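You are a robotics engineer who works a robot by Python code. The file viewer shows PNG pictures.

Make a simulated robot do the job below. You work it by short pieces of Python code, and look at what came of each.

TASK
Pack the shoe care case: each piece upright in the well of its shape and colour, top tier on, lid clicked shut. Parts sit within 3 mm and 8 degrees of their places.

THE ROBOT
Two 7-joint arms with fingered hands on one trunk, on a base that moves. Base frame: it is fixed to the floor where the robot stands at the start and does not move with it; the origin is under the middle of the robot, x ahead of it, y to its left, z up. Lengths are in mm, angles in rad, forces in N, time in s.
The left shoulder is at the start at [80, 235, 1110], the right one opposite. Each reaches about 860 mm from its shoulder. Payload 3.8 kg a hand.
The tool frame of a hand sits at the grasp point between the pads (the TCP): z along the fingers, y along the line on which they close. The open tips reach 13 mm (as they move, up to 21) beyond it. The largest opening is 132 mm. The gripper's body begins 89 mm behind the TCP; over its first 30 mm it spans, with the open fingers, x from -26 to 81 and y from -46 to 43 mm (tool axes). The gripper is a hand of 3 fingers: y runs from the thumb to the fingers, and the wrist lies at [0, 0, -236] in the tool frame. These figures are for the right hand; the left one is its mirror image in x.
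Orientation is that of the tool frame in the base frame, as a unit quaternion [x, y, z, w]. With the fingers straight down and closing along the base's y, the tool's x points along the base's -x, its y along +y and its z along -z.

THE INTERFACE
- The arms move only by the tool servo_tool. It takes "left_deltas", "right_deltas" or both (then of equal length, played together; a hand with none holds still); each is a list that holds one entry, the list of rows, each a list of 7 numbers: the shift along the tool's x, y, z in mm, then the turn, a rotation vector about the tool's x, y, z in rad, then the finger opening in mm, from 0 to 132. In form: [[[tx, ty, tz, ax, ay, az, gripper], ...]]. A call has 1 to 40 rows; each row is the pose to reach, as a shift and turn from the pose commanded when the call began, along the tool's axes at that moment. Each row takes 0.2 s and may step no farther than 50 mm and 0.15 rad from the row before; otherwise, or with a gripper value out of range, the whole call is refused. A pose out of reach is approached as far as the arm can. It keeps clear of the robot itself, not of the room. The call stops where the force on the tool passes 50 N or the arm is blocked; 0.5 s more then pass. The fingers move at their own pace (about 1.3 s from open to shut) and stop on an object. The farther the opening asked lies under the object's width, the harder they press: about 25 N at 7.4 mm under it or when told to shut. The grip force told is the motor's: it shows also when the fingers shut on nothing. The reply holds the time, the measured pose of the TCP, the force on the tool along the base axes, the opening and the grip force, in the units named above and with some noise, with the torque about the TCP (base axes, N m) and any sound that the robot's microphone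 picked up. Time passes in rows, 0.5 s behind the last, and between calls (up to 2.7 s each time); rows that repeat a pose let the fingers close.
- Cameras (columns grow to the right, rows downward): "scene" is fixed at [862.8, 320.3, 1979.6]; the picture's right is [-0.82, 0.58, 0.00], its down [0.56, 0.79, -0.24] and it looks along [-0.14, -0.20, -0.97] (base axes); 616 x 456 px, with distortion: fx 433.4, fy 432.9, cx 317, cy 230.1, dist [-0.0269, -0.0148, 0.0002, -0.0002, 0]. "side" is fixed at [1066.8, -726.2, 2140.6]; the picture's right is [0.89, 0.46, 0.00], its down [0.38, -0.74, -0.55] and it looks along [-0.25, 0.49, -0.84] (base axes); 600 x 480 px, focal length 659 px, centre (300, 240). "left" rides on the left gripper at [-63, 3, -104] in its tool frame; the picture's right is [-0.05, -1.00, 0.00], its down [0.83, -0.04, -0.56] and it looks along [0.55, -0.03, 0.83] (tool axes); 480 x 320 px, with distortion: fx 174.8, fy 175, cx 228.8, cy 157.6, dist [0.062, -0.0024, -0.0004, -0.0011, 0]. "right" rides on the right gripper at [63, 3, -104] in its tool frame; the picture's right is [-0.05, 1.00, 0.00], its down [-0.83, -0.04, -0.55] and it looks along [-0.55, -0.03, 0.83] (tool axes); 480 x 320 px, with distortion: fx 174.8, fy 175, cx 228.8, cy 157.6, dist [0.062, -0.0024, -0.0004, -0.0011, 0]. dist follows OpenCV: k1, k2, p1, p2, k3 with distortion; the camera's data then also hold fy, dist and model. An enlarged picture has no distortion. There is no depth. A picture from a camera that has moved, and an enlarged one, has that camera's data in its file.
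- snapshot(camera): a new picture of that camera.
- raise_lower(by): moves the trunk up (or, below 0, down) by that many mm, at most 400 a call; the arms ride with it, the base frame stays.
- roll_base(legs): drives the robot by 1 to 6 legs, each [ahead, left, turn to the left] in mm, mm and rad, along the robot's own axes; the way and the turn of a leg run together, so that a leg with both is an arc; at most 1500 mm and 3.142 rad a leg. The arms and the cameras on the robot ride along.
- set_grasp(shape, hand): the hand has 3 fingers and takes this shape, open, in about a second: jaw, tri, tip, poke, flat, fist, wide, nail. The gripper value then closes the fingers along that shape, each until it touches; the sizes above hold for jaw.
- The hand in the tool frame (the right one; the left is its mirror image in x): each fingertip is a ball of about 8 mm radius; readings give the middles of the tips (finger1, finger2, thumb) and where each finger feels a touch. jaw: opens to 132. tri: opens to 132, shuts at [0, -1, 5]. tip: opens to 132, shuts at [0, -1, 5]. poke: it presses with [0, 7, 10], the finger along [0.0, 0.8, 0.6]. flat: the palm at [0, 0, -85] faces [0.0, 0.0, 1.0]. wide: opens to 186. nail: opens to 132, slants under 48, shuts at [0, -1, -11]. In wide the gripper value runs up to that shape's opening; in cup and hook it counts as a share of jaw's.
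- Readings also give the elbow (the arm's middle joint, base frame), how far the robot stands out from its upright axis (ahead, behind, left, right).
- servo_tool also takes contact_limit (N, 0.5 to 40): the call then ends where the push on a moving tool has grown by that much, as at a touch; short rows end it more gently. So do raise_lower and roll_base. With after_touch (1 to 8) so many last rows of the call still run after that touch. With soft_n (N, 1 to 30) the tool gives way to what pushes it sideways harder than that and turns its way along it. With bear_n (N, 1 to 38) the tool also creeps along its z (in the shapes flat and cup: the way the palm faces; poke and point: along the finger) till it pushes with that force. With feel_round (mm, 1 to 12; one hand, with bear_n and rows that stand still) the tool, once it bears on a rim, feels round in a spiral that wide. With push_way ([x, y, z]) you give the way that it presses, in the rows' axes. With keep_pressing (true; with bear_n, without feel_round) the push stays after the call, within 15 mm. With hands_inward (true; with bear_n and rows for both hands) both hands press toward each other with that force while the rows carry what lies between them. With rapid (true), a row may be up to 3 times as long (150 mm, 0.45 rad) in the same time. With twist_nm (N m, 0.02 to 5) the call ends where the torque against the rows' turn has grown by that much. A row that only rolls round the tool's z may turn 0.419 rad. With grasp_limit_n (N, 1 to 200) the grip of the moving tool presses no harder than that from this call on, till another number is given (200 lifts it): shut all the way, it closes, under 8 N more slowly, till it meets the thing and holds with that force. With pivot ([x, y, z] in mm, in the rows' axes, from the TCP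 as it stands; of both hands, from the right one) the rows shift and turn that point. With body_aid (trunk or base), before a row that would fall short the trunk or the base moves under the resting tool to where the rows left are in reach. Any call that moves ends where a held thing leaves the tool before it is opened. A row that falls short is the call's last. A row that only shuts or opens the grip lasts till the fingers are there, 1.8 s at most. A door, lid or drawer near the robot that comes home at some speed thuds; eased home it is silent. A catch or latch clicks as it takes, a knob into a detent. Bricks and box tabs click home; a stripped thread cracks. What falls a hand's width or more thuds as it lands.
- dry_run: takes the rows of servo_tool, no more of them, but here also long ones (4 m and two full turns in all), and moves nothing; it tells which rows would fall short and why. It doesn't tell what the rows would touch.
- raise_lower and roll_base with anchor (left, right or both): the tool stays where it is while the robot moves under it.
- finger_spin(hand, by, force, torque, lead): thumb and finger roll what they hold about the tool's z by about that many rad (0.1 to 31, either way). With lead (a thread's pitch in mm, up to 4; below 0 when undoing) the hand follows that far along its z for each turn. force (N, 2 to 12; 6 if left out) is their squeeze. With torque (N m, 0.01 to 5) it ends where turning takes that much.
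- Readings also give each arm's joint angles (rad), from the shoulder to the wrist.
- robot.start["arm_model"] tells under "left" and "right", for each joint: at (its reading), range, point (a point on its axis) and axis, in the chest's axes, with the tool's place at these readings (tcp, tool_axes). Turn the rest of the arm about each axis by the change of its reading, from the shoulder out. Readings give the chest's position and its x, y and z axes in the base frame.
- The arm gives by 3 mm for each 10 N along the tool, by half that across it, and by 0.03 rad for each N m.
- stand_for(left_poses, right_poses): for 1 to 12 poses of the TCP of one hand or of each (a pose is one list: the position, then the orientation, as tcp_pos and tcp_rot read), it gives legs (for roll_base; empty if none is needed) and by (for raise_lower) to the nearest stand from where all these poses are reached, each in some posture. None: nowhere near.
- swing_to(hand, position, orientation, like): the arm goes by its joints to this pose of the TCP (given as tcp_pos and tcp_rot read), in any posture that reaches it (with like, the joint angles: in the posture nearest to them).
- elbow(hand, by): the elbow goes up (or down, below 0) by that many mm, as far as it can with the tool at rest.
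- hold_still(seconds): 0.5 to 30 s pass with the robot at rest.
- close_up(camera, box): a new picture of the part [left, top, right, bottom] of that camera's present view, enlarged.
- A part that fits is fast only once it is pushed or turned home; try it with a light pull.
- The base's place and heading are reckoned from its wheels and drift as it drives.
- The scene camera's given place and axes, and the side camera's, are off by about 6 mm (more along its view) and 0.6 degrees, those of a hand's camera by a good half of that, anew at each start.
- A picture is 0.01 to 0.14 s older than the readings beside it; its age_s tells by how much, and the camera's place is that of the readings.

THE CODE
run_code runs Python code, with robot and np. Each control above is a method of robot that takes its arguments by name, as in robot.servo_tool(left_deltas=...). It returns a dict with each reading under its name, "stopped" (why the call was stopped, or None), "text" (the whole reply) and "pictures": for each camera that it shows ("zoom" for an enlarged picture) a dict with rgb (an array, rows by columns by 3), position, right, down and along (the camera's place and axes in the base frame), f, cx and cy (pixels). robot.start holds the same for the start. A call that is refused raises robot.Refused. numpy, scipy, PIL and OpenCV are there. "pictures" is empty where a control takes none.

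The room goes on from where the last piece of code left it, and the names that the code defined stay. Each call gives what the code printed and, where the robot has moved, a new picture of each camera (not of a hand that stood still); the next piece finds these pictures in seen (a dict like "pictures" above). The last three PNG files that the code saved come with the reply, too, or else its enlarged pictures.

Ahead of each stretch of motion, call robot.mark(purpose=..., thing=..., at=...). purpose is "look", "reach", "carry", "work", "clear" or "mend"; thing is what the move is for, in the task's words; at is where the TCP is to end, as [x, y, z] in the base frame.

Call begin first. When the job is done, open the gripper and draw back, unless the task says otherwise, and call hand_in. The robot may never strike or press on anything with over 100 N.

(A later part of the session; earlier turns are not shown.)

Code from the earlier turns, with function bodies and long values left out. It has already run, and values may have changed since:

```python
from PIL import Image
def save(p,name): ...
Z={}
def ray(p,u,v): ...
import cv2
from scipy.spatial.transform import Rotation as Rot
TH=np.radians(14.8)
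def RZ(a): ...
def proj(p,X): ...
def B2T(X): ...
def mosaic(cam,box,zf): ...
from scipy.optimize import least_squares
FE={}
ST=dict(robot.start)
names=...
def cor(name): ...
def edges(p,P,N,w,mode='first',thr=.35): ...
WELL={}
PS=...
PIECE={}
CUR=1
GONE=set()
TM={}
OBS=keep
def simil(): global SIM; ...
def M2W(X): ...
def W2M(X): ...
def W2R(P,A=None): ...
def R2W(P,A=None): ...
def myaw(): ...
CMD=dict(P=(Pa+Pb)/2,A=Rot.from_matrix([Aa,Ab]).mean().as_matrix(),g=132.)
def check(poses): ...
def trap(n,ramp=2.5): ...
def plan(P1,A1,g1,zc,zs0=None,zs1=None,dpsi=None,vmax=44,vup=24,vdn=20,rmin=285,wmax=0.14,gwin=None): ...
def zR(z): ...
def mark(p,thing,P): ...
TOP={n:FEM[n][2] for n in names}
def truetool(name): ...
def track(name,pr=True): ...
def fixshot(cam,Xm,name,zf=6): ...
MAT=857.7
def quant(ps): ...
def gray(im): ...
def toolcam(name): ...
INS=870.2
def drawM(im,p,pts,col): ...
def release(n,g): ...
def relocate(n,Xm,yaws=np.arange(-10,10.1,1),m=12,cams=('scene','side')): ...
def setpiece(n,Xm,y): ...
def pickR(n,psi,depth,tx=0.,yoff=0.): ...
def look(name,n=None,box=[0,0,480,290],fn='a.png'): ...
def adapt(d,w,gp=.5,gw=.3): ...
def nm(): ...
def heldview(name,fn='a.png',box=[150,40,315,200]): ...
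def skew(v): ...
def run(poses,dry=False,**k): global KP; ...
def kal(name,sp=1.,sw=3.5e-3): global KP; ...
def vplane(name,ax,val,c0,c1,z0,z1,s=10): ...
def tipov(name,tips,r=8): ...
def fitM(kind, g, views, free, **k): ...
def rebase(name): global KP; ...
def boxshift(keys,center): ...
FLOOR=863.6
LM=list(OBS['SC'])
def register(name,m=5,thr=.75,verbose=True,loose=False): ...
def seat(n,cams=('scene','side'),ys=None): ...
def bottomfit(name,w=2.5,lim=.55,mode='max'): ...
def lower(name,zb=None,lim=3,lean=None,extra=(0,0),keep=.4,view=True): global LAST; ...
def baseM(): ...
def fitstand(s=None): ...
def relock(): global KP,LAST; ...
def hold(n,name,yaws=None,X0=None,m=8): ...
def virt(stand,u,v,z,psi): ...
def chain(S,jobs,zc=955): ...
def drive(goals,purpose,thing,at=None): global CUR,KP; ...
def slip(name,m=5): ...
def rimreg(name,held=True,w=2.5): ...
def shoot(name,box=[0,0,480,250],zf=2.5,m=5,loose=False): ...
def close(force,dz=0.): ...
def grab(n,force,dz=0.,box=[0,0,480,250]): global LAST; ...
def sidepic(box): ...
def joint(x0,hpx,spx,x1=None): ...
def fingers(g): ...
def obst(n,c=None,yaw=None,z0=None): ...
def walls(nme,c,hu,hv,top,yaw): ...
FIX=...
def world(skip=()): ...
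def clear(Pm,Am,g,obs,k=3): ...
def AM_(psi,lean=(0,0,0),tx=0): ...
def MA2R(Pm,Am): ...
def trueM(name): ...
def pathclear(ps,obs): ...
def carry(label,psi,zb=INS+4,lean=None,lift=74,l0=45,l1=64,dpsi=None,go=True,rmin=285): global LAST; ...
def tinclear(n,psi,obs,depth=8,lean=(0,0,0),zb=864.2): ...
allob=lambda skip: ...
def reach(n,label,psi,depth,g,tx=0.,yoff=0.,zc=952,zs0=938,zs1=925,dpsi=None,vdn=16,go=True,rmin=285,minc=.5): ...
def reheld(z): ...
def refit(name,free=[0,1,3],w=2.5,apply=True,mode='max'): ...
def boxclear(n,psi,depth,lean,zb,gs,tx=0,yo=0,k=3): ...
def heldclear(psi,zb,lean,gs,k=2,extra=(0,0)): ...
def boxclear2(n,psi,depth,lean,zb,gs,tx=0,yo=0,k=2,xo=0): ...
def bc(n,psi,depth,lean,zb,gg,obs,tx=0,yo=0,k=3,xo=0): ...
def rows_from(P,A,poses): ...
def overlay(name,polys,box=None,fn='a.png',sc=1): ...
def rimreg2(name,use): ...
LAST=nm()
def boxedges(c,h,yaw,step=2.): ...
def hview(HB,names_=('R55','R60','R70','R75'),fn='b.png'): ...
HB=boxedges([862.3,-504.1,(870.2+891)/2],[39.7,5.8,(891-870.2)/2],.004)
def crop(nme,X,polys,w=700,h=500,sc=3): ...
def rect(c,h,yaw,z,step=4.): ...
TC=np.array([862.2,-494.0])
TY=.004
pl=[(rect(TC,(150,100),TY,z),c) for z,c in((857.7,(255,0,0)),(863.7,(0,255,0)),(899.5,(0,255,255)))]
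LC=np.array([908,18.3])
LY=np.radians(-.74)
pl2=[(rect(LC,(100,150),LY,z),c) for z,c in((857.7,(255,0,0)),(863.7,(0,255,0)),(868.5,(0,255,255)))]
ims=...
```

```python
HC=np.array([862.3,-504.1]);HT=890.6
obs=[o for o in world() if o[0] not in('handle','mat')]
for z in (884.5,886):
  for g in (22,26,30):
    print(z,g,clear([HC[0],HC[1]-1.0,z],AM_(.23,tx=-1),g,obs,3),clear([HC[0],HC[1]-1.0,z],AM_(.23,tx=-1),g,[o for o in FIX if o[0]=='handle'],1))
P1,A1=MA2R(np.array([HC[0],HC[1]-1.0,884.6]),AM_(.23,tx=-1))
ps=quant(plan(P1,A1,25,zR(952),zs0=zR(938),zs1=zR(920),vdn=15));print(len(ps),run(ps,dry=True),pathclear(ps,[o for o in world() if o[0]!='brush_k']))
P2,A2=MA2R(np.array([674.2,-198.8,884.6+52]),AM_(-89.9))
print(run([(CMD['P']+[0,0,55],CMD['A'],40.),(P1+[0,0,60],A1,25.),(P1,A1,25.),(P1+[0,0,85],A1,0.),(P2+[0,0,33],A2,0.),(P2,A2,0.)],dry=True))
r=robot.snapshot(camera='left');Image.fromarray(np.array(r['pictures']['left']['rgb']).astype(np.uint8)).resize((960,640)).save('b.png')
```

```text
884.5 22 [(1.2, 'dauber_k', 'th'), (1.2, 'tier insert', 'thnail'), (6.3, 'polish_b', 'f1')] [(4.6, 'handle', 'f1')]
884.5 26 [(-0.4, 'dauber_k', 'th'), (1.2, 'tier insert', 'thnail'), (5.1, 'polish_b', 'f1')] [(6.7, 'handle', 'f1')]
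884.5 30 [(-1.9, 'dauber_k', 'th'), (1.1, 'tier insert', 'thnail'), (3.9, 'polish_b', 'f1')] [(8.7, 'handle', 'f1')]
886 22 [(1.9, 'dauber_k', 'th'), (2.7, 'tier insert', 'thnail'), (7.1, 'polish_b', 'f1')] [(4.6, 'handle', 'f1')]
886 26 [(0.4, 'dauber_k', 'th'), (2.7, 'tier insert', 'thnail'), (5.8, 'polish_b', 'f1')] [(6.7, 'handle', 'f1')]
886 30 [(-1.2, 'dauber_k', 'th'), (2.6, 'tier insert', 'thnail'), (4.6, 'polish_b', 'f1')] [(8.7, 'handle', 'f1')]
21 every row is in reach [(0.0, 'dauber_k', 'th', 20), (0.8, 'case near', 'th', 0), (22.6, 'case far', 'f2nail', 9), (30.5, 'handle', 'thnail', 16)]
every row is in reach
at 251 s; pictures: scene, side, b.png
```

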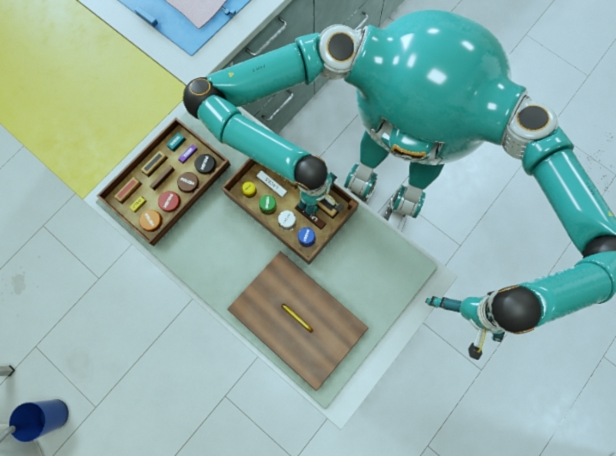

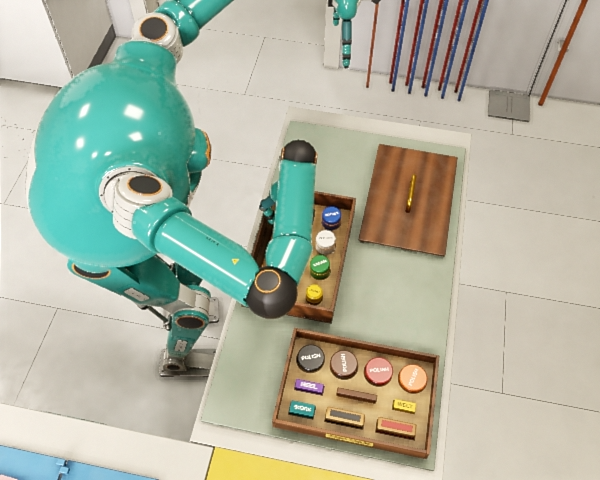

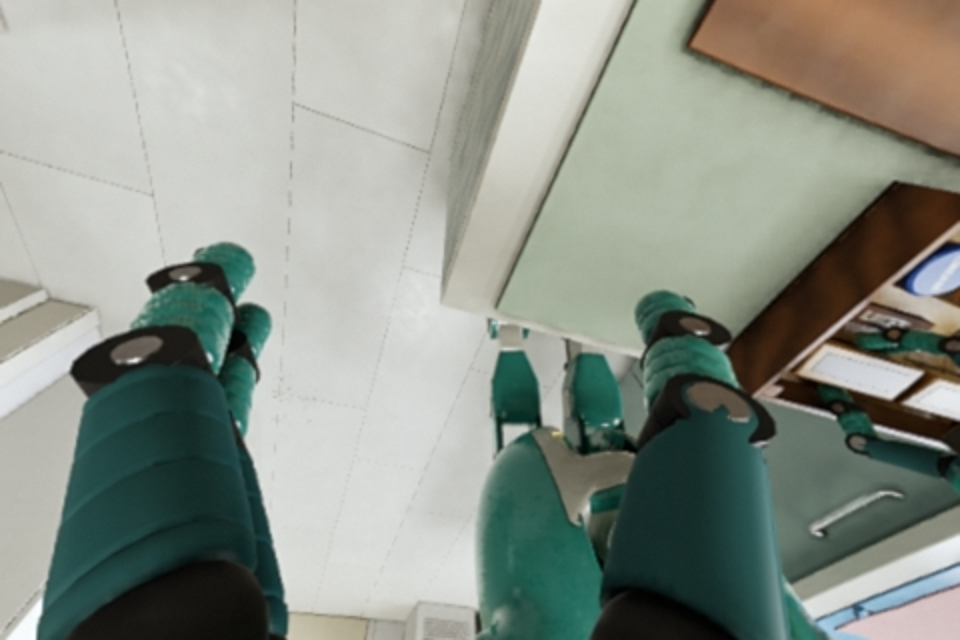

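```python
P1,A1=MA2R(np.array([HC[0],HC[1],885.2]),AM_(.23,tx=-1))
ps=quant(plan(P1,A1,20.5,zR(952),zs0=zR(938),zs1=zR(922),vdn=13));t=run(ps,dry=True);print(len(ps),t,pathclear(ps,[o for o in world() if o[0]!='brush_k']))
if t=='every row is in reach':
    mark('reach','top tier',P1);run(ps)
    LAST=nm();look(LAST);kal(LAST)
    Pw,Aw=truetool(LAST);print('handle top in tool',(Aw.T@(M2W([*HC,HT])-Pw)).round(1))
    for n in('cream_b','cream_w','cream_g','shine','laces_b','laces_w'): seat(n)
    for n in('brush_k','brush_c'):
        g0=np.r_[WELL[n][:2],TOP[n]-MAT+FLOOR,WELL[n][3],PIECE['brush_k'][4:]]
        for cam in('scene','side'): fixshot(cam,g0[:3],'f_'+cam)
        g,e,k=fitM('r',g0,['f_scene','f_side'],[0,1,2,3],w=2.5,mode='max',n=120);print(n,'minus seated',(g-g0).round(2),round(e,2))
    fixshot('side',[684,-199,890],'f_side',3.6);fixshot('scene',[684,-199,890],'f_scene',3.6)
    a,b=[np.array(Z[k]['rgb']).astype(np.uint8) for k in('f_side','f_scene')];h=min(a.shape[0],b.shape[0]);Image.fromarray(np.hstack([a[:h],b[:h]])).save('b.png')
```

```text
21 every row is in reach [(0.9, 'case near', 'th', 0), (1.9, 'tier insert', 'thnail', 20), (4.2, 'dauber_k', 'th', 19), (4.9, 'handle', 'f1', 18)]
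t 255.9 M [ 862.6 -505.4  884.2] psi 0.5 tilt [-0.21  1.18] meas-cmd [ 0.6 -1.2 -1. ] [2. 4. 4.] w 20.4 ff 0.0 F [0.2, -0.1, -0.4] T [0.02, -0.01, -0.02] q [1.316, 1.712, -1.014, 1.365, 1.791, -1.468, -1.295]
  | right joints allow a turn about the tool's z of: [4.189, -1.571]
  | stops so far: 1
R91 labels 3 / 3 rms 1.19 pn [-1.   0.7 -0.1  0.8  1.  -1.3]
rims: too few
true M [ 860.9 -505.3  884.1] 0.51 [-0.14  1.07] true-cmd [-1.  -1.5 -1.1] [0.7 2.5 4.9]
handle top in tool [-1.4  1.3 -6.5]
cream_b yaw 82.5 top minus seated [-0.2 -1.3 -0.1] [0.1, 0.1]
cream_w yaw 0.0 top minus seated [-1.6 -0.6 -0.1] [0.1, 0.1]
cream_g yaw 335.5 top minus seated [-1.6  0.2  0.1] [0.1, 0.1]
shine yaw -0.5 top minus seated [-0.7  0.3  0. ] [0.1, 0.1]
laces_b yaw 90.0 top minus seated [ 0.8  1.3 -0.1] [0.1, 0.1]
laces_w yaw -0.5 top minus seated [0.4 0.3 0.1] [0.0, 0.0]
brush_k minus seated [ 1.34 -0.11 -0.32 -0.    0.    0.  ] 0.1
brush_c minus seated [ 1.38 -0.42  0.12  0.    0.    0.  ] 0.1
at 256 s; pictures: scene, right, side, a.png, b.png
```

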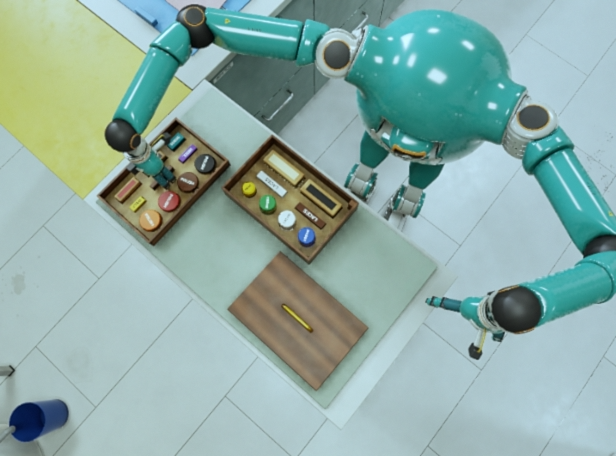

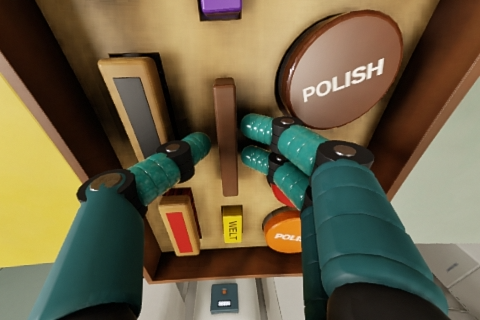

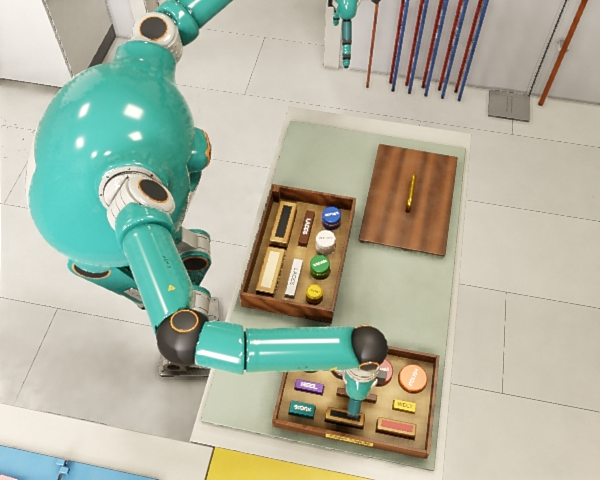

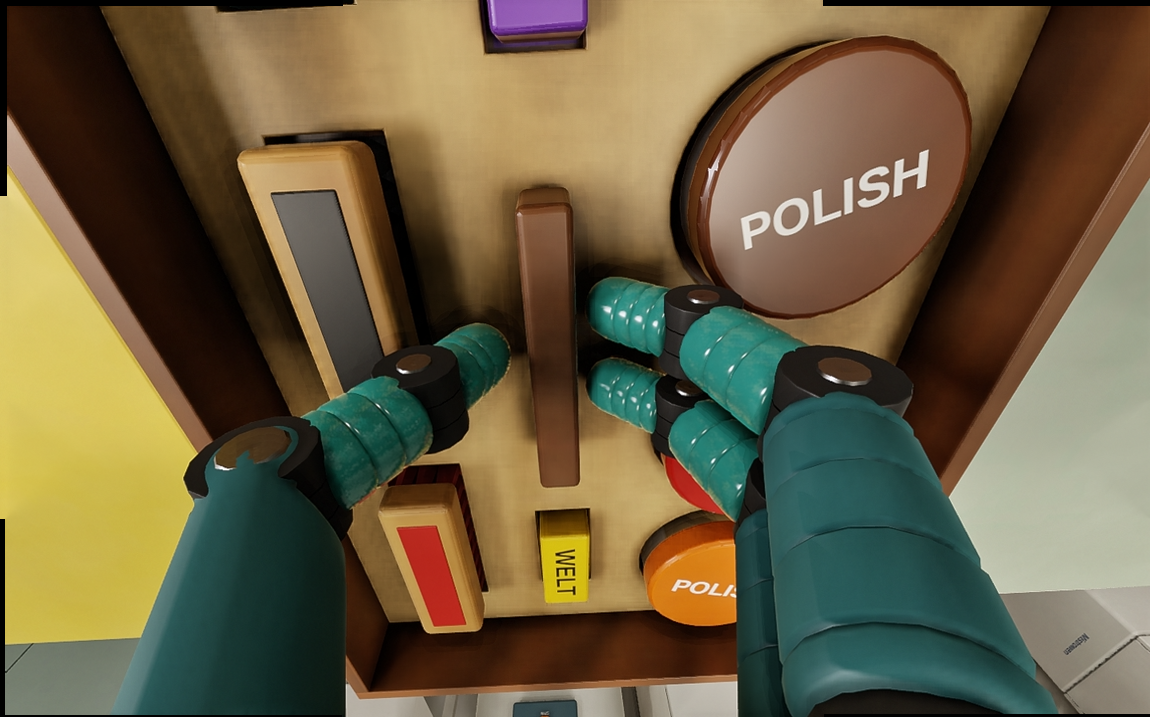

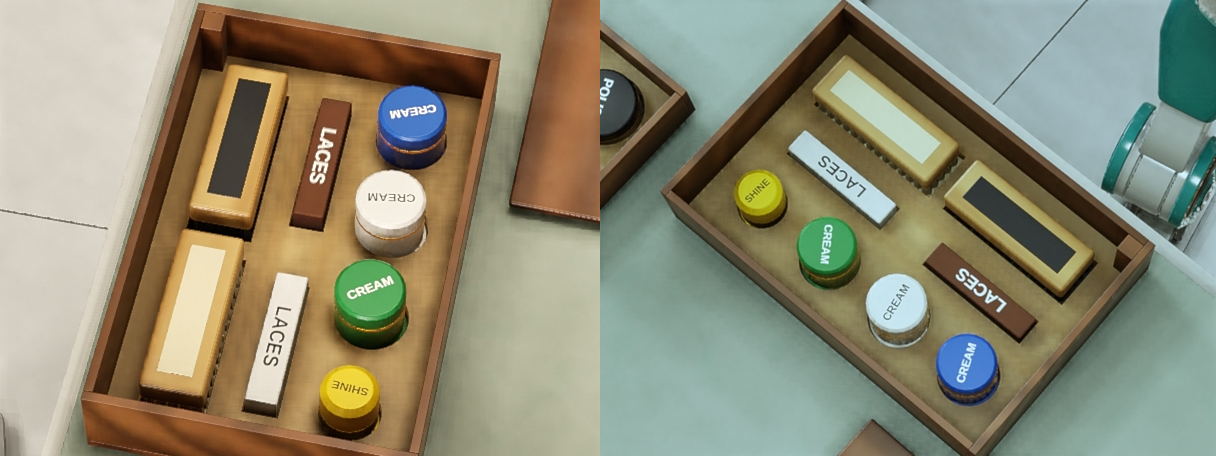

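```python
print(PS,LM,[k for k in FE if k not in LM],TH,myaw(),SIM[0])
```

```text
{'cream': ('c', 22, 22), 'shine': ('c', 18, 18), 'polish': ('c', 28, 28), 'laces': ('r', 46, 10), 'brush': ('r', 57, 20), 'welt': ('r', 21, 9), 'heel': ('r', 28, 9), 'dauber': ('r', 37, 12), 'suede': ('r', 24, 12)} ['dauber_r', 'laces_w', 'dauber_k', 'cream_w', 'heel', 'cream_g', 'polish_r', 'shine', 'brush_k', 'brush_c', 'laces_b', 'polish_k', 'polish_o', 'polish_b', 'suede', 'welt', 'cream_b', 'w_cream_b', 'w_cream_w', 'w_cream_g', 'w_shine', 'w_laces_b', 'w_laces_w', 'w_brush_k', 'w_brush_c', 'w_polish_o', 'w_polish_r', 'w_polish_b', 'w_polish_k', 'w_welt', 'w_heel', 'w_dauber_r', 'w_dauber_k', 'w_suede', 'p_cream_w', 'p_laces_w', 'p_brush_c', 'p_cream_b', 'p_cream_g', 'p_shine', 'p_dauber_r', 'p_welt', 'p_suede', 'p_polish_r', 'p_heel', 'p_polish_k', 'p_polish_b', 'p_polish_o', 'p_laces_b'] [] 0.2583087292951608 0.25739087463210486 0.996862740954759
at 256 s; pictures: none, as the robot has not moved
```

```python
def edgeoff(name,P,N,w=2.5,mode='max',thr=.35):
    """P,N in M; returns offsets (mm along N) of the picture's edge, on the plane z of P"""
    p=cor(name);Pw=M2W(P);Nw=N@SIM[1].T;ok=(Pw-p['position'])@p['along']>25
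    q=proj(p,Pw);Hh,Ww=p['rgb'].shape[:2];ok&=(q[:,0]>22)&(q[:,0]<Ww-22)&(q[:,1]>22)&(q[:,1]<Hh-22)
    idx=np.where(ok)[0];out=[]
    if len(idx)==0: return np.zeros((0,2))
    for i,e in edges(p,B2T(Pw[idx]),B2T(Nw[idx]),w,mode,thr):
        X=onMf(p,e,P[idx[i]][2]);out.append((idx[i],(X-P[idx[i]])@N[idx[i]]))
    return np.array(out).reshape(-1,2)
def onMf(p,px,z):
    o,d=ray(p,*px);o2=W2M(o);d2=W2M(o+d)-o2;return o2+d2*(z-o2[2])/d2[2]
def sides(c,h,yaw,z,n=60):
    R=RZ(yaw);t=np.linspace(-.93,.93,n);o={}
    for nme,ax,s in(('far',0,1),('near',0,-1),('left',1,1),('right',1,-1)):
        P=np.zeros((n,3));P[:,ax]=s*h[ax];P[:,1-ax]=t*h[1-ax];N=np.zeros((n,3));N[:,ax]=s
        o[nme]=(P@R.T+[c[0],c[1],z],N@R.T,t*h[1-ax])
    return o
def survey(c,h,yaw,z,views,lab):
    for s,(P,N,t) in sides(c,h,yaw,z).items():
        res=[]
        for v in views:
            e=edgeoff(v,P,N)
            if len(e)<6: continue
            m=np.median(e[:,1]);k=abs(e[:,1]-m)<.35
            if k.sum()>=7 and k.mean()>.4: res.append((v,round(float(e[k,1].mean()),1),int(t[e[k,0].astype(int)].mean())))
        print(lab,s,res)
TV=['R53','R55','R58','R60','R63','R65','R68','R70','R73','R78','R80','R91'];CV=['R83','R85','R88','R90']+[k for k in Z if k[0]=='R' and k[1:].isdigit() and int(k[1:])<45 and Z[k]['cam']=='right' and len(OBS.get(k,{}))>=3 and abs(W2M(truetool(k)[0])[0]-684)<90 and abs(W2M(truetool(k)[0])[1]+199)<140]
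print(CV,WELL['suede'].round(1))
survey(TC,(144,94),TY,INS,TV,'tier foot');survey(TC,(150,100),TY,899.3,TV,'tier outer rim')
CC=np.array([684.3,-198.8]);CY=.0012
survey(CC,(94,144),CY,INS,CV,'case foot');survey(CC,(100,150),CY,915.1,CV,'case outer rim')
```

```text
['R83', 'R85', 'R88', 'R90', 'R9', 'R10', 'R29', 'R30', 'R33'] [ 762.2 -552.5  870.1    0.    25.4   13.4]
tier foot far [('R53', 0.5, 51), ('R55', 0.5, 59), ('R58', 0.3, 20), ('R63', -0.0, -23), ('R78', -0.2, 37), ('R80', -0.1, 20), ('R91', 0.2, -16)]
tier foot near [('R53', 0.5, 4), ('R55', 0.4, -10), ('R58', -2.2, 0), ('R60', -2.2, 21), ('R68', -0.1, -24), ('R70', -0.1, 4), ('R73', 0.5, -20), ('R78', 0.1, -24)]
tier foot left [('R55', 2.2, 41), ('R58', 0.3, -94), ('R60', 0.3, -108), ('R63', 0.4, 10), ('R65', 0.4, 15), ('R68', 0.5, -92), ('R70', 0.5, -97), ('R73', 0.6, -37), ('R78', 0.3, -10), ('R80', 0.4, 63), ('R91', 0.3, -19)]
tier foot right [('R53', 0.0, -23), ('R58', -0.0, 12), ('R60', 0.1, -89), ('R63', -0.2, 37), ('R65', -0.1, 5), ('R68', 1.5, -31), ('R70', -0.6, -32), ('R73', -0.2, -29), ('R91', 0.0, 25)]
tier outer rim far [('R53', 0.5, 60), ('R55', 0.5, 52), ('R63', -0.5, -34), ('R78', -0.0, 29), ('R80', -0.1, 34), ('R91', 0.1, -2)]
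tier outer rim near [('R53', 0.2, -39), ('R60', 1.1, 20), ('R68', -0.3, -12), ('R70', -0.2, 44), ('R73', 0.4, -5), ('R78', -0.5, -28)]
tier outer rim left [('R53', -0.1, 16), ('R55', -0.1, 30), ('R58', 0.3, -87), ('R60', 0.2, -94), ('R63', 0.3, 50), ('R68', 0.2, -111), ('R70', 0.1, -111), ('R73', 0.4, -47), ('R78', 0.2, 18), ('R80', 0.3, 96), ('R91', 0.1, 4)]
tier outer rim right [('R53', 0.1, 30), ('R58', -0.1, -68), ('R60', 0.0, -106), ('R63', -0.3, 27), ('R65', -0.1, -21), ('R73', -0.1, -58), ('R91', 0.1, -14)]
case foot far [('R83', 0.2, 61), ('R85', 0.5, 50), ('R88', 0.5, 47), ('R90', 0.1, 47), ('R9', 0.3, 38), ('R33', 0.3, -9)]
case foot near [('R83', 0.5, 45), ('R85', 0.9, 46), ('R88', 0.4, -7), ('R90', 0.1, 35)]
case foot left [('R83', 0.4, -3), ('R85', 0.8, -6), ('R9', 0.6, 45), ('R10', 0.5, 51), ('R33', 1.0, -23)]
case foot right [('R88', 0.9, -6), ('R9', 0.6, 50), ('R29', 0.6, 38), ('R30', 0.7, 37)]
case outer rim far [('R83', -0.1, 87), ('R88', 0.6, -11), ('R9', 0.3, -6), ('R29', 0.3, -15), ('R30', 0.4, 1), ('R33', 0.3, -35)]
case outer rim near [('R83', 0.5, 70), ('R85', 1.1, 78), ('R88', 0.2, 0), ('R90', -0.1, 67)]
case outer rim left [('R83', 0.4, 7), ('R9', 0.6, 52), ('R33', 1.4, 2)]
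case outer rim right [('R9', 0.8, 81), ('R29', 0.6, 63), ('R30', 0.9, 69), ('R33', 0.3, 55)]
at 256 s; pictures: none, as the robot has not moved
```

```python
TO=np.array([862.2,-493.85,863.4]);TR0=RZ(TY)
def patchR(p,X,R,hu,hv,s=4):
    us=np.arange(-int(hu*s),int(hu*s)+1)[::-1]/s;vs=np.arange(-int(hv*s),int(hv*s)+1)[::-1]/s
    U,V=np.meshgrid(us,vs,indexing='ij');q=proj(p,np.stack([U,V,0*U],-1)@R.T+X).astype(np.float32)
    return cv2.remap(np.asarray(p['rgb']),q[...,0],q[...,1],cv2.INTER_CUBIC)
def matchR(t,p,X,R,hu,hv,m,s=4):
    C=cv2.matchTemplate(gray(patchR(p,X,R,hu+m,hv+m,s)),gray(t),cv2.TM_CCOEFF_NORMED)
    r,c=np.unravel_index(C.argmax(),C.shape);sc=C[r,c]
    if not(0<r<C.shape[0]-1 and 0<c<C.shape[1]-1): return None,0
    dr=.5*(C[r-1,c]-C[r+1,c])/(C[r-1,c]-2*sc+C[r+1,c]);dc=.5*(C[r,c-1]-C[r,c+1])/(C[r,c-1]-2*sc+C[r,c+1])
    return X+R@np.array([-(r+dr-(C.shape[0]-1)/2)/s,-(c+dc-(C.shape[1]-1)/2)/s,0]),float(sc)
RM_=SIM[1]
# landmarks in the tier's own frame
TL={}
for k in('p_dauber_r','p_welt','p_suede','p_polish_r','p_heel','p_polish_k','p_polish_b','p_polish_o'):
    TL[k]=dict(X=TR0.T@(W2M(FE[k]['X'])-TO),R=TR0.T@RM_.T@RZ(TH+FE[k]['yaw']),h=FE[k]['h'],t=TM[k])
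def tierfix(pose,m=6,cams=('scene','side'),pr=True,L=None,prior=(30,30,30,.1,.1,.1),thr=.8):
    L=TL if L is None else L;O,R=pose;obs=[]
    for cam in cams:
        for k,l in L.items():
            X=O+R@l['X'];fixshot(cam,X,'f_'+cam);p=cor('f_'+cam);Xw,sc=matchR(l['t'],p,M2W(X),RM_@R@l['R'],*l['h'],m)
            if sc>thr: o,d=ray(p,*proj(p,Xw));o2=W2M(o);d2=W2M(o+d)-o2;obs.append((cam,k,o2,d2/np.linalg.norm(d2),sc))
    def f(x):
        Rx=Rot.from_rotvec(x[3:]).as_matrix()@R
        return np.concatenate([np.cross(O+x[:3]+Rx@L[k]['X']-o,d)/.15 for c,k,o,d,s in obs]+[x/np.array(prior)])
    r=least_squares(f,np.zeros(6),loss='cauchy',f_scale=2,x_scale=[1,1,1,.01,.01,.01]);x=r.x;pose=(O+x[:3],Rot.from_rotvec(x[3:]).as_matrix()@R)
    if pr:
        print('seen',[(c[:2],k[2:],round(float(np.linalg.norm(r.fun[3*i:3*i+3])*.15),1)) for i,(c,k,o,d,s) in enumerate(obs)]);showpose(pose)
    return pose
def showpose(pose,lab='tier'):
    O,R=pose;print(lab,'origin',O.round(2),'yaw',round(np.degrees(np.arctan2(R[1,0],R[0,0])),2),'lean(u,v)',np.degrees(R[:2,2]).round(2))
mark('reach','top tier',CMD['P']);r=close(200)
LAST=nm();look(LAST)
TP=tierfix((TO,TR0))
```

```text
t 257.1 M [ 861.4 -505.8  883.1] psi 0.5 tilt [-0.21  1.18] meas-cmd [-0.4 -1.7 -1.9] [2. 4. 4.] w 8.3 ff 25.1 F [-0.3, 0.2, 0.7] T [0.06, 0.03, 0.02] q [1.316, 1.71, -1.014, 1.365, 1.792, -1.466, -1.295]
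  | right_mean force: [0.15, 0.36, 0.27]
  | right_touch: [[12.6, 6.7, 5.0], [-12.1, 6.7, 4.9], [0.0, -5.0, 2.7]]
  | right joints allow a turn about the tool's z of: [4.189, -1.571]
  | stops so far: 1
[[11.6, 11.5, 4.8], [-12.5, 12.1, 5.6], [0.4, -10.9, 2.9]]
R92 labels 3 / 3 rms 0.68 pn [-1.4  0.3  0.4  0.4  0.2 -0.1]
rims: too few
true M [ 861.1 -504.8  883.2] 0.39 [-0.11  1.16] true-cmd [-0.9 -0.8 -1.8] [2.1 2.2 2.7]
seen [('sc', 'welt', 0.0), ('sc', 'suede', 0.1), ('sc', 'polish_r', 0.0), ('sc', 'heel', 0.0), ('sc', 'polish_k', 0.0), ('sc', 'polish_b', 0.1), ('sc', 'polish_o', 0.1), ('si', 'dauber_r', 0.1), ('si', 'welt', 0.1), ('si', 'suede', 0.0), ('si', 'heel', 0.1), ('si', 'polish_o', 0.0)]
tier origin [ 862.23 -493.83  863.38] yaw 0.23 lean(u,v) [ 0.02 -0.01]
at 257 s; pictures: scene, right, side, a.png
```

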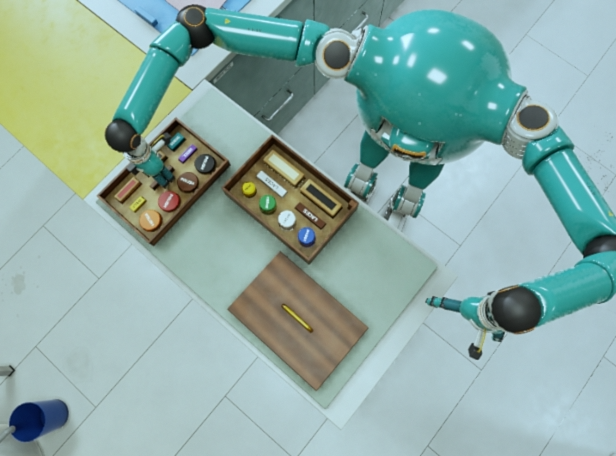

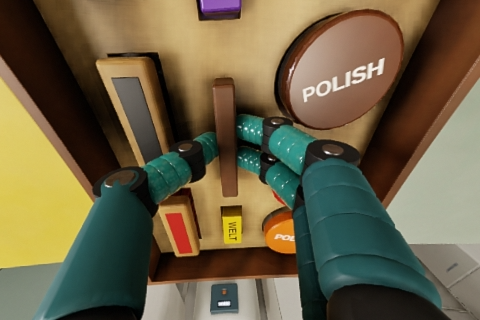

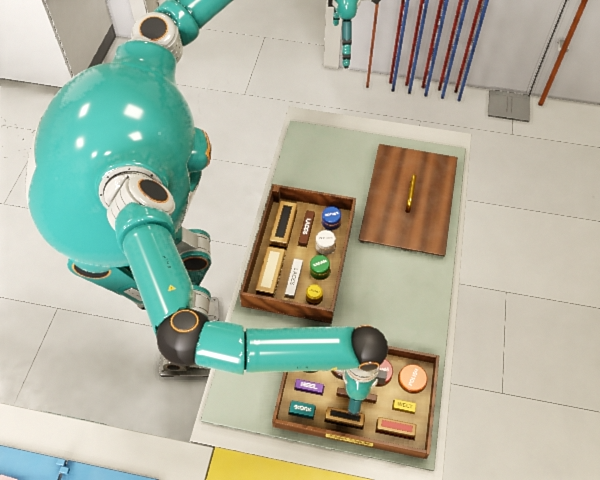

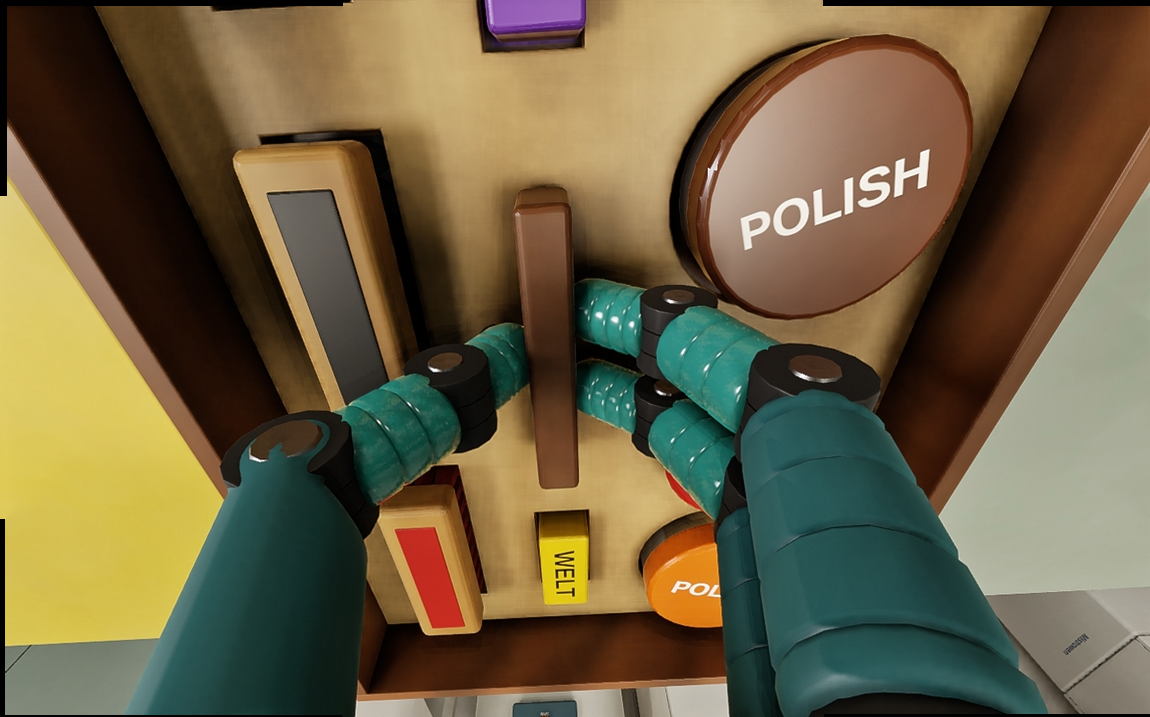

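```python
def mkL(name,pose,spec):
    O,R=pose;p=cor(name);L={}
    for k,(X,h) in spec.items():
        X=np.array(X,float);L['h_'+k]=dict(X=R.T@(X-O),R=np.eye(3),h=h,t=patchR(p,M2W(X),RM_@R,*h))
    return L
zt=lambda n:TOP[n]-MAT+FLOOR+.2
spec={'pb':([826,-443,zt('polish_b')],(10,20)),'welt':([WELL['welt'][0]+.8,WELL['welt'][1],zt('welt')],(16,7)),'dk':([820,-551.2,zt('dauber_k')],(7,9)),
 'dr':([WELL['dauber_r'][0]-22,-551,zt('dauber_r')],(12,9)),'hw':([797.5,-504.3,INS],(3,13)),'dw':([808.5,-540,INS],(3,4)),'hd':([826,-504.1,HT],(4,8))}
HL=mkL(LAST,TP,spec)
Pw,Aw=truetool(LAST);TT=(Aw.T@(M2W(TP[0])-Pw),Aw.T@RM_@TP[1])   # tier in tool
def handfix(name,TT,L,m=6,thr=.75):
    p=toolcam(name);O,R=TT
    for it,mm in enumerate((m,2.5)):
        obs=[]
        for k,l in L.items():
            X,sc=matchR(l['t'],p,O+R@l['X']*SIM[0],R@l['R'],*l['h'],mm)
            if sc>thr: obs.append((k,*ray(p,*proj(p,X)),sc))
        def f(x):
            Rx=Rot.from_rotvec(x[3:]).as_matrix()
            return np.concatenate([np.cross(Rx@(O+R@L[k]['X']*SIM[0])+x[:3]-o,d)/.15 for k,o,d,s in obs]+[x/np.array([2,2,2,.2,.2,.2])])
        r=least_squares(f,np.zeros(6),loss='cauchy',f_scale=2,x_scale=[1,1,1,.01,.01,.01]);Rx=Rot.from_rotvec(r.x[3:]).as_matrix();O,R=Rx@O+r.x[:3],Rx@R
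    hc=O+R@(TR0.T@(np.r_[HC,HT]-TO))
    print('hand sees',[(k[2:],round(s,2),round(float(np.linalg.norm(r.fun[3*i:3*i+3])*.15),1)) for i,(k,o,d,s) in enumerate(obs)],'handle top in tool',hc.round(1),'turned in grip (deg, tool xyz)',np.degrees(Rot.from_matrix(R@TT0[1].T).as_rotvec()).round(2))
    return O,R
TT0=TT;handfix(LAST,TT,HL);kal(LAST)
for k in list(TL)+['w_'+n for n in names]: GONE.add(k)
Pend=MA2R(np.array([674.2,-198.8,883.5+52]),AM_(-89.9))[0]
mark('carry','top tier',Pend)
ps=[(CMD['P']+[0,0,z],CMD['A'],0.) for z in(1,3,6.5,11.5,17,22,26,28,28,28)]
r=run(ps)
def hshot(box=[0,0,480,290]):
    global LAST
    LAST=nm();Z[LAST]=mosaic('right',box,2.5);Z[LAST]['stand']=CUR;Z[LAST]['st']=dict(ST);OBS[LAST]={};save(Z[LAST],'a.png')
def predict(TT):
    Pw,Aw=R2W(CMD['P'],CMD['A']);return W2M(Pw+Aw@TT[0]),RM_.T@Aw@TT[1]
hshot();TT=handfix(LAST,TT,HL,m=10);showpose(predict(TT),'predicted');TP=tierfix(predict(TT),m=8)
```

```text
hand sees [('pb', 1.0, 0.0), ('welt', 0.99, 0.0), ('dk', 0.97, 0.0), ('dr', 0.98, 0.0), ('hw', 0.99, 0.0), ('dw', 0.99, 0.0), ('hd', 0.95, 0.0)] handle top in tool [-1.2  0.8 -7.4] turned in grip (deg, tool xyz) [0.04 0.01 0.01]
t 259.2 M [ 863.  -505.7  911.6] psi 0.5 tilt [-0.23  0.95] meas-cmd [ 1.2 -1.1 -1.3] [-2.  3.  4.] w 8.3 ff 25.6 F [0.2, 0.1, -7.9] T [-0.13, -0.06, 0.0] q [1.36, 1.723, -0.983, 1.353, 1.782, -1.545, -1.295]
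  | right_mean force: [-0.44, 0.0, -7.88]
  | right_touch: [[12.2, 7.8, 4.6], [-11.9, 7.4, 4.9], [0.8, -4.5, 4.3]]
  | right joints allow a turn about the tool's z of: [4.189, -1.571]
  | stops so far: 1
hand sees [('pb', 0.97, 0.1), ('dk', 0.93, 0.0), ('hw', 0.98, 0.1), ('dw', 0.94, 0.1), ('hd', 0.87, 0.1)] handle top in tool [-1.4  3.2 -6.1] turned in grip (deg, tool xyz) [11.11  0.36  0.34]
predicted origin [ 863.24 -496.4   890.25] yaw -0.27 lean(u,v) [ 0.29 11.17]
seen [('sc', 'welt', 0.1), ('sc', 'suede', 0.1), ('sc', 'polish_r', 0.1), ('sc', 'heel', 0.0), ('sc', 'polish_k', 0.0), ('sc', 'polish_b', 0.0), ('sc', 'polish_o', 0.1), ('si', 'welt', 0.1), ('si', 'suede', 0.0), ('si', 'heel', 0.1), ('si', 'polish_o', 0.0)]
tier origin [ 863.05 -498.09  890.77] yaw -0.02 lean(u,v) [-0.51 11.67]
at 259 s; pictures: scene, right, side, a.png
```

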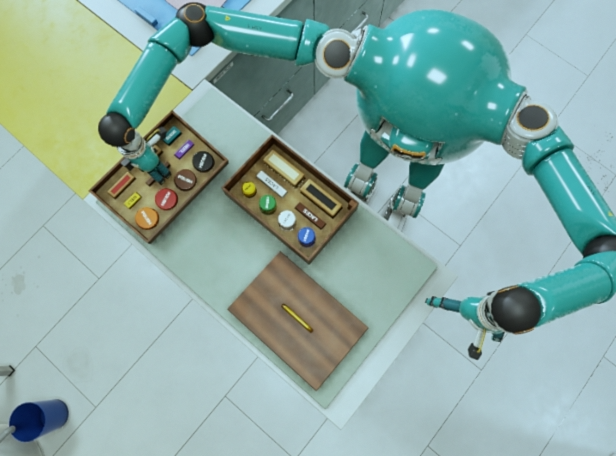

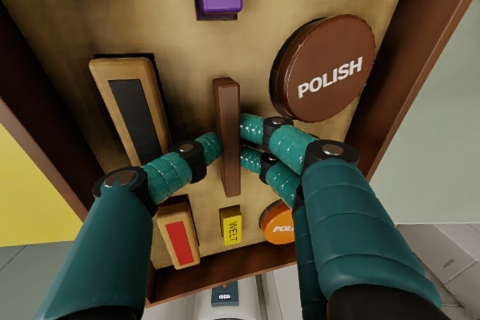

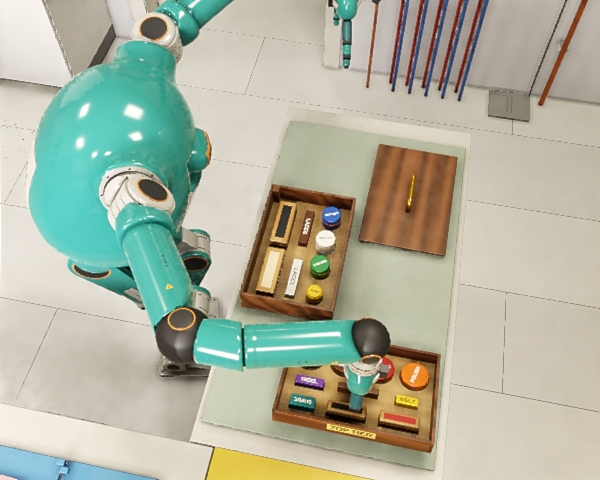

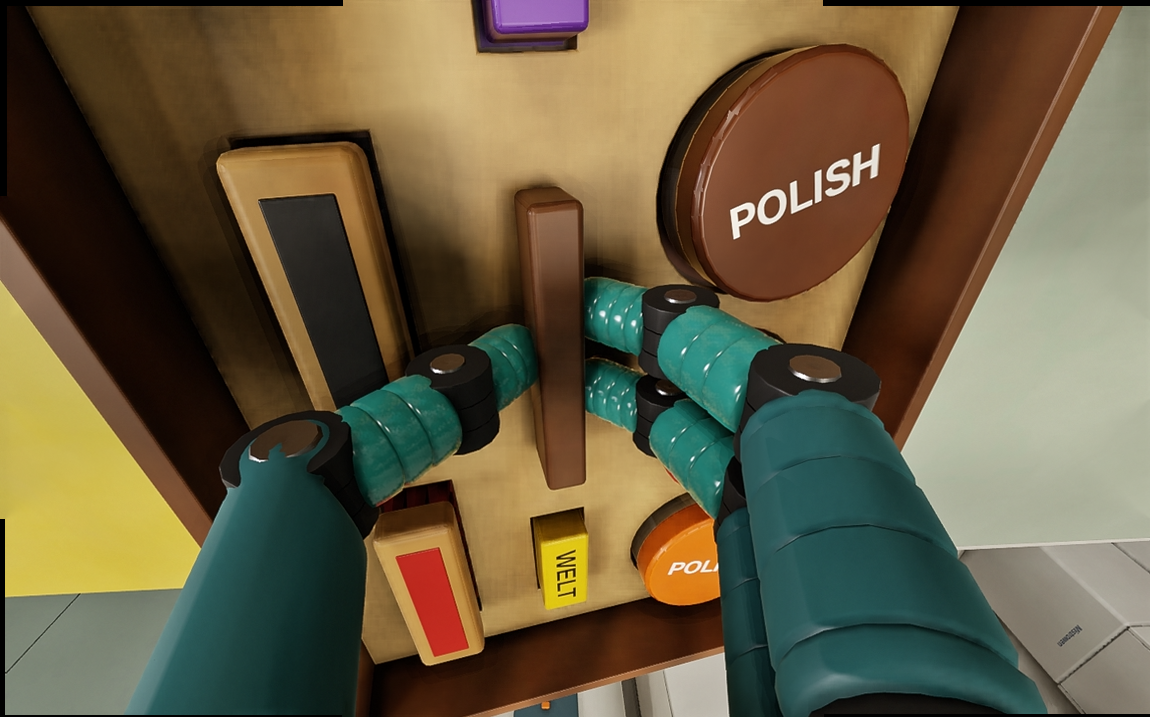

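```python
TTa=TT;hshot();TT=handfix(LAST,TT,HL,m=4);TPa=TP;TP=tierfix(TP,m=4)
creep=np.degrees(Rot.from_matrix(TT[1]@TTa[1].T).magnitude());print('creep',round(creep,2),(TP[0]-TPa[0]).round(2),ST['clock'])
def cmdM():
    Pw,Aw=R2W(CMD['P'],CMD['A']);return W2M(Pw),RM_.T@Aw
def toolfor(pose,ref):
    """commanded (reported-frame) tool pose that brings the load from ref to pose"""
    Pm,Am=cmdM();D=pose[1]@ref[1].T
    return W2R(M2W(pose[0]+D@(Pm-ref[0])),RM_@D@Am)
def loadpath(ref,O1,yaw1,zc,zs0,v=24,w=.085,vz=11,vd=5,tilt1=np.zeros(3),frac=.88):
    O0,R0_=ref;y0=np.arctan2(R0_[1,0],R0_[0,0]);t0=Rot.from_matrix(RZ(-y0)@R0_).as_rotvec();dy=yaw1-y0
    nu=max((zc-O0[2])/vz,np.linalg.norm(t0-tilt1)/.04)+2;nl=max(np.linalg.norm(O1[:2]-O0[:2])/v,abs(dy)/w/frac)+4;nd=(zc-O1[2])/vd+2
    fu,fl,fr,fd=trap(nu,2),trap(nl,4),trap(nl*frac,4),trap(nd,2)
    tt=np.linspace(0,nu,100);t1=tt[np.argmax(O0[2]+(zc-O0[2])*fu(tt)>=zs0)];tb=t1+nl-nd*.55;T=tb+nd;n=int(np.ceil(T));out=[]
    for t in np.arange(1,n+1)*T/n:
        O=np.r_[O0[:2]+(O1[:2]-O0[:2])*fl(t-t1),O0[2]+(zc-O0[2])*fu(t)-(zc-O1[2])*fd(t-tb)]
        out.append((O,RZ(y0+dy*fr(t-t1))@Rot.from_rotvec(t0+(tilt1-t0)*fu(t)).as_matrix()))
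    return out
lp=loadpath(TP,np.r_[CC,930.],CY-np.pi/2,946,934,tilt1=np.radians([1.,0,0]))
cs=np.array([[i*150,j*100,-5.7] for i in(1,-1) for j in(1,-1)])
print([(int((o+cs@R.T)[:,2].min()),int((o+cs@R.T)[:,0].min()),int((o+cs@R.T)[:,1].max())) for o,R in lp])
ps=[(*toolfor(q,TP),0.) for q in lp]+[(*toolfor(lp[-1],TP),0.)]*2;t=run(ps,dry=True);print(len(ps),t,check(ps))
if creep<.7 and t=='every row is in reach' and check(ps)<1:
    mark('carry','top tier',toolfor((np.r_[CC,915.3],RZ(CY-np.pi/2)),TP)[0]);r=run(ps)
    hshot();TT=handfix(LAST,TT,HL,m=6);showpose(predict(TT),'predicted');TP=tierfix(predict(TT),m=8)
```

```text
hand sees [('pb', 0.98, 0.1), ('welt', 0.99, 0.0), ('dk', 0.93, 0.1), ('dr', 0.99, 0.0), ('hw', 0.98, 0.0), ('dw', 0.95, 0.3), ('hd', 0.86, 0.2)] handle top in tool [-1.2  3.4 -6.8] turned in grip (deg, tool xyz) [11.36 -0.4   0.29]
seen [('sc', 'welt', 0.0), ('sc', 'suede', 0.1), ('sc', 'polish_r', 0.0), ('sc', 'heel', 0.1), ('sc', 'polish_k', 0.1), ('sc', 'polish_b', 0.0), ('sc', 'polish_o', 0.0), ('si', 'welt', 0.0), ('si', 'suede', 0.0), ('si', 'heel', 0.1), ('si', 'polish_o', 0.0)]
tier origin [ 863.02 -498.06  890.73] yaw -0.02 lean(u,v) [-0.49 11.62]
creep 0.79 [-0.03  0.03 -0.03] 259.2
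[(867, 712, -400), (877, 712, -400), (891, 712, -399), (905, 712, -398), (919, 712, -398), (932, 712, -396), (937, 707, -389), (938, 698, -374), (938, 686, -354), (938, 672, -329), (938, 659, -305), (938, 647, -282), (938, 636, -260), (938, 627, -239), (938, 619, -219), (938, 612, -201), (938, 607, -184), (938, 602, -168), (938, 600, -153), (938, 598, -140), (938, 598, -128), (938, 599, -118), (938, 600, -109), (938, 603, -101), (938, 604, -92), (938, 602, -82), (938, 597, -70), (938, 591, -60), (936, 586, -53), (932, 584, -49), (927, 584, -48), (923, 584, -48), (922, 584, -48)]
35 every row is in reach 0.5795877304930485
at 259 s; pictures: scene, side, a.png
```

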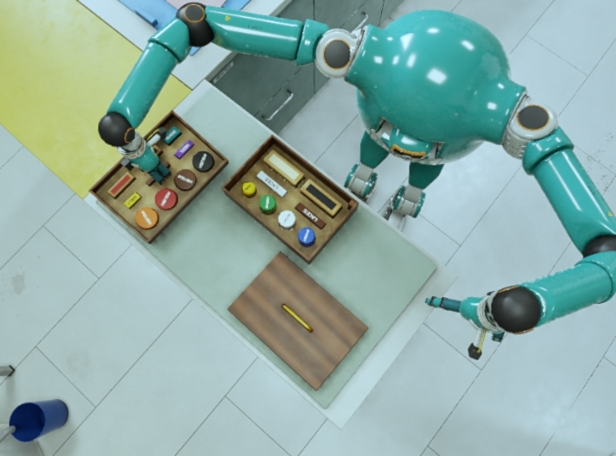

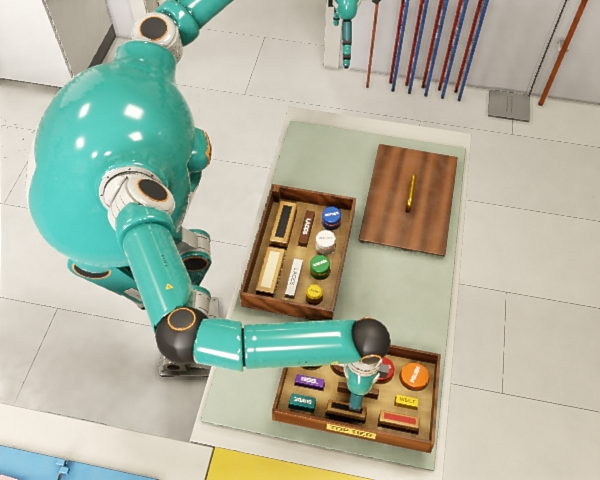

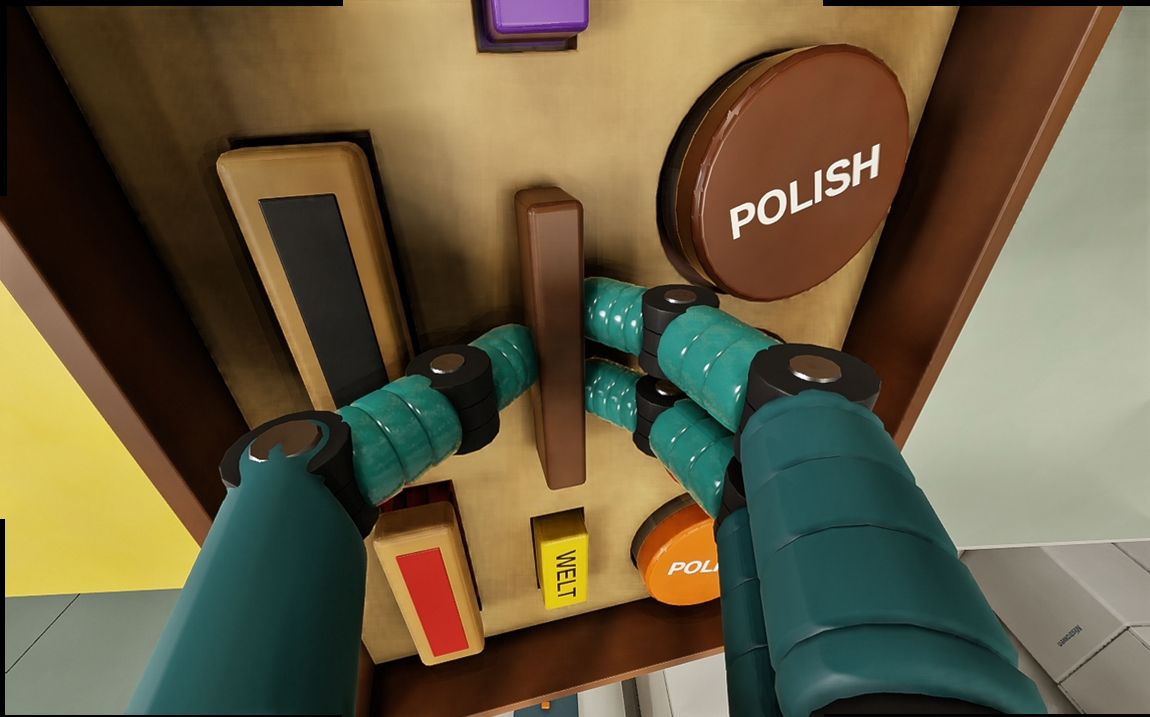

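```python
ps=ps[:-1]
mark('carry','top tier',toolfor((np.r_[CC,915.3],RZ(CY-np.pi/2)),TP)[0]);r=run(ps)
hshot();TT=handfix(LAST,TT,HL,m=6);showpose(predict(TT),'predicted');TP=tierfix(predict(TT),m=8)
def leftview(fn='b.png',box=[330,60,480,230]):
    z=robot.close_up(camera='left',box=box)['pictures']['zoom'];im=np.array(z['rgb']).astype(np.uint8);im=(255*(im/255.)**.7).astype(np.uint8)
    Image.fromarray(cv2.resize(im,None,fx=2,fy=2,interpolation=cv2.INTER_CUBIC)).save(fn);return z
leftview();
```

```text
t 266.2 M [ 674.9 -197.9  948.7] psi -89.6 tilt [13.6   0.55] meas-cmd [ 1.4  0.5 -1.5] [ 1.  0. -1.] w 7.6 ff 24.5 F [0.0, -0.3, -7.3] T [-0.06, 0.14, -0.05] q [1.637, 1.4, -0.817, 2.468, 1.639, -1.726, 1.723]
  | right_touch: [[11.7, 7.9, 4.0], [-12.1, 7.4, 3.8], [0.2, -5.7, 4.6]]
  | right joints allow a turn about the tool's z of: [1.222, -4.712]
  | stops so far: 1
hand sees [('pb', 0.96, 0.1), ('welt', 0.97, 0.1), ('dk', 0.91, 0.1), ('hw', 0.97, 0.0), ('dw', 0.9, 0.1)] handle top in tool [-1.2  2.3 -5.9] turned in grip (deg, tool xyz) [12.68 -0.46 -0.17]
predicted origin [ 684.45 -199.23  929.19] yaw -89.62 lean(u,v) [0.1 0.1]
seen [('sc', 'welt', 0.0), ('sc', 'suede', 0.1), ('sc', 'polish_r', 0.1), ('sc', 'heel', 0.0), ('sc', 'polish_k', 0.1), ('sc', 'polish_b', 0.1), ('sc', 'polish_o', 0.1), ('si', 'welt', 0.1), ('si', 'polish_r', 0.1), ('si', 'polish_k', 0.1), ('si', 'polish_b', 0.1), ('si', 'polish_o', 0.1)]
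tier origin [ 685.7  -198.    928.29] yaw -89.66 lean(u,v) [-0.23  0.4 ]
at 266 s; pictures: scene, right, side, a.png, b.png
```

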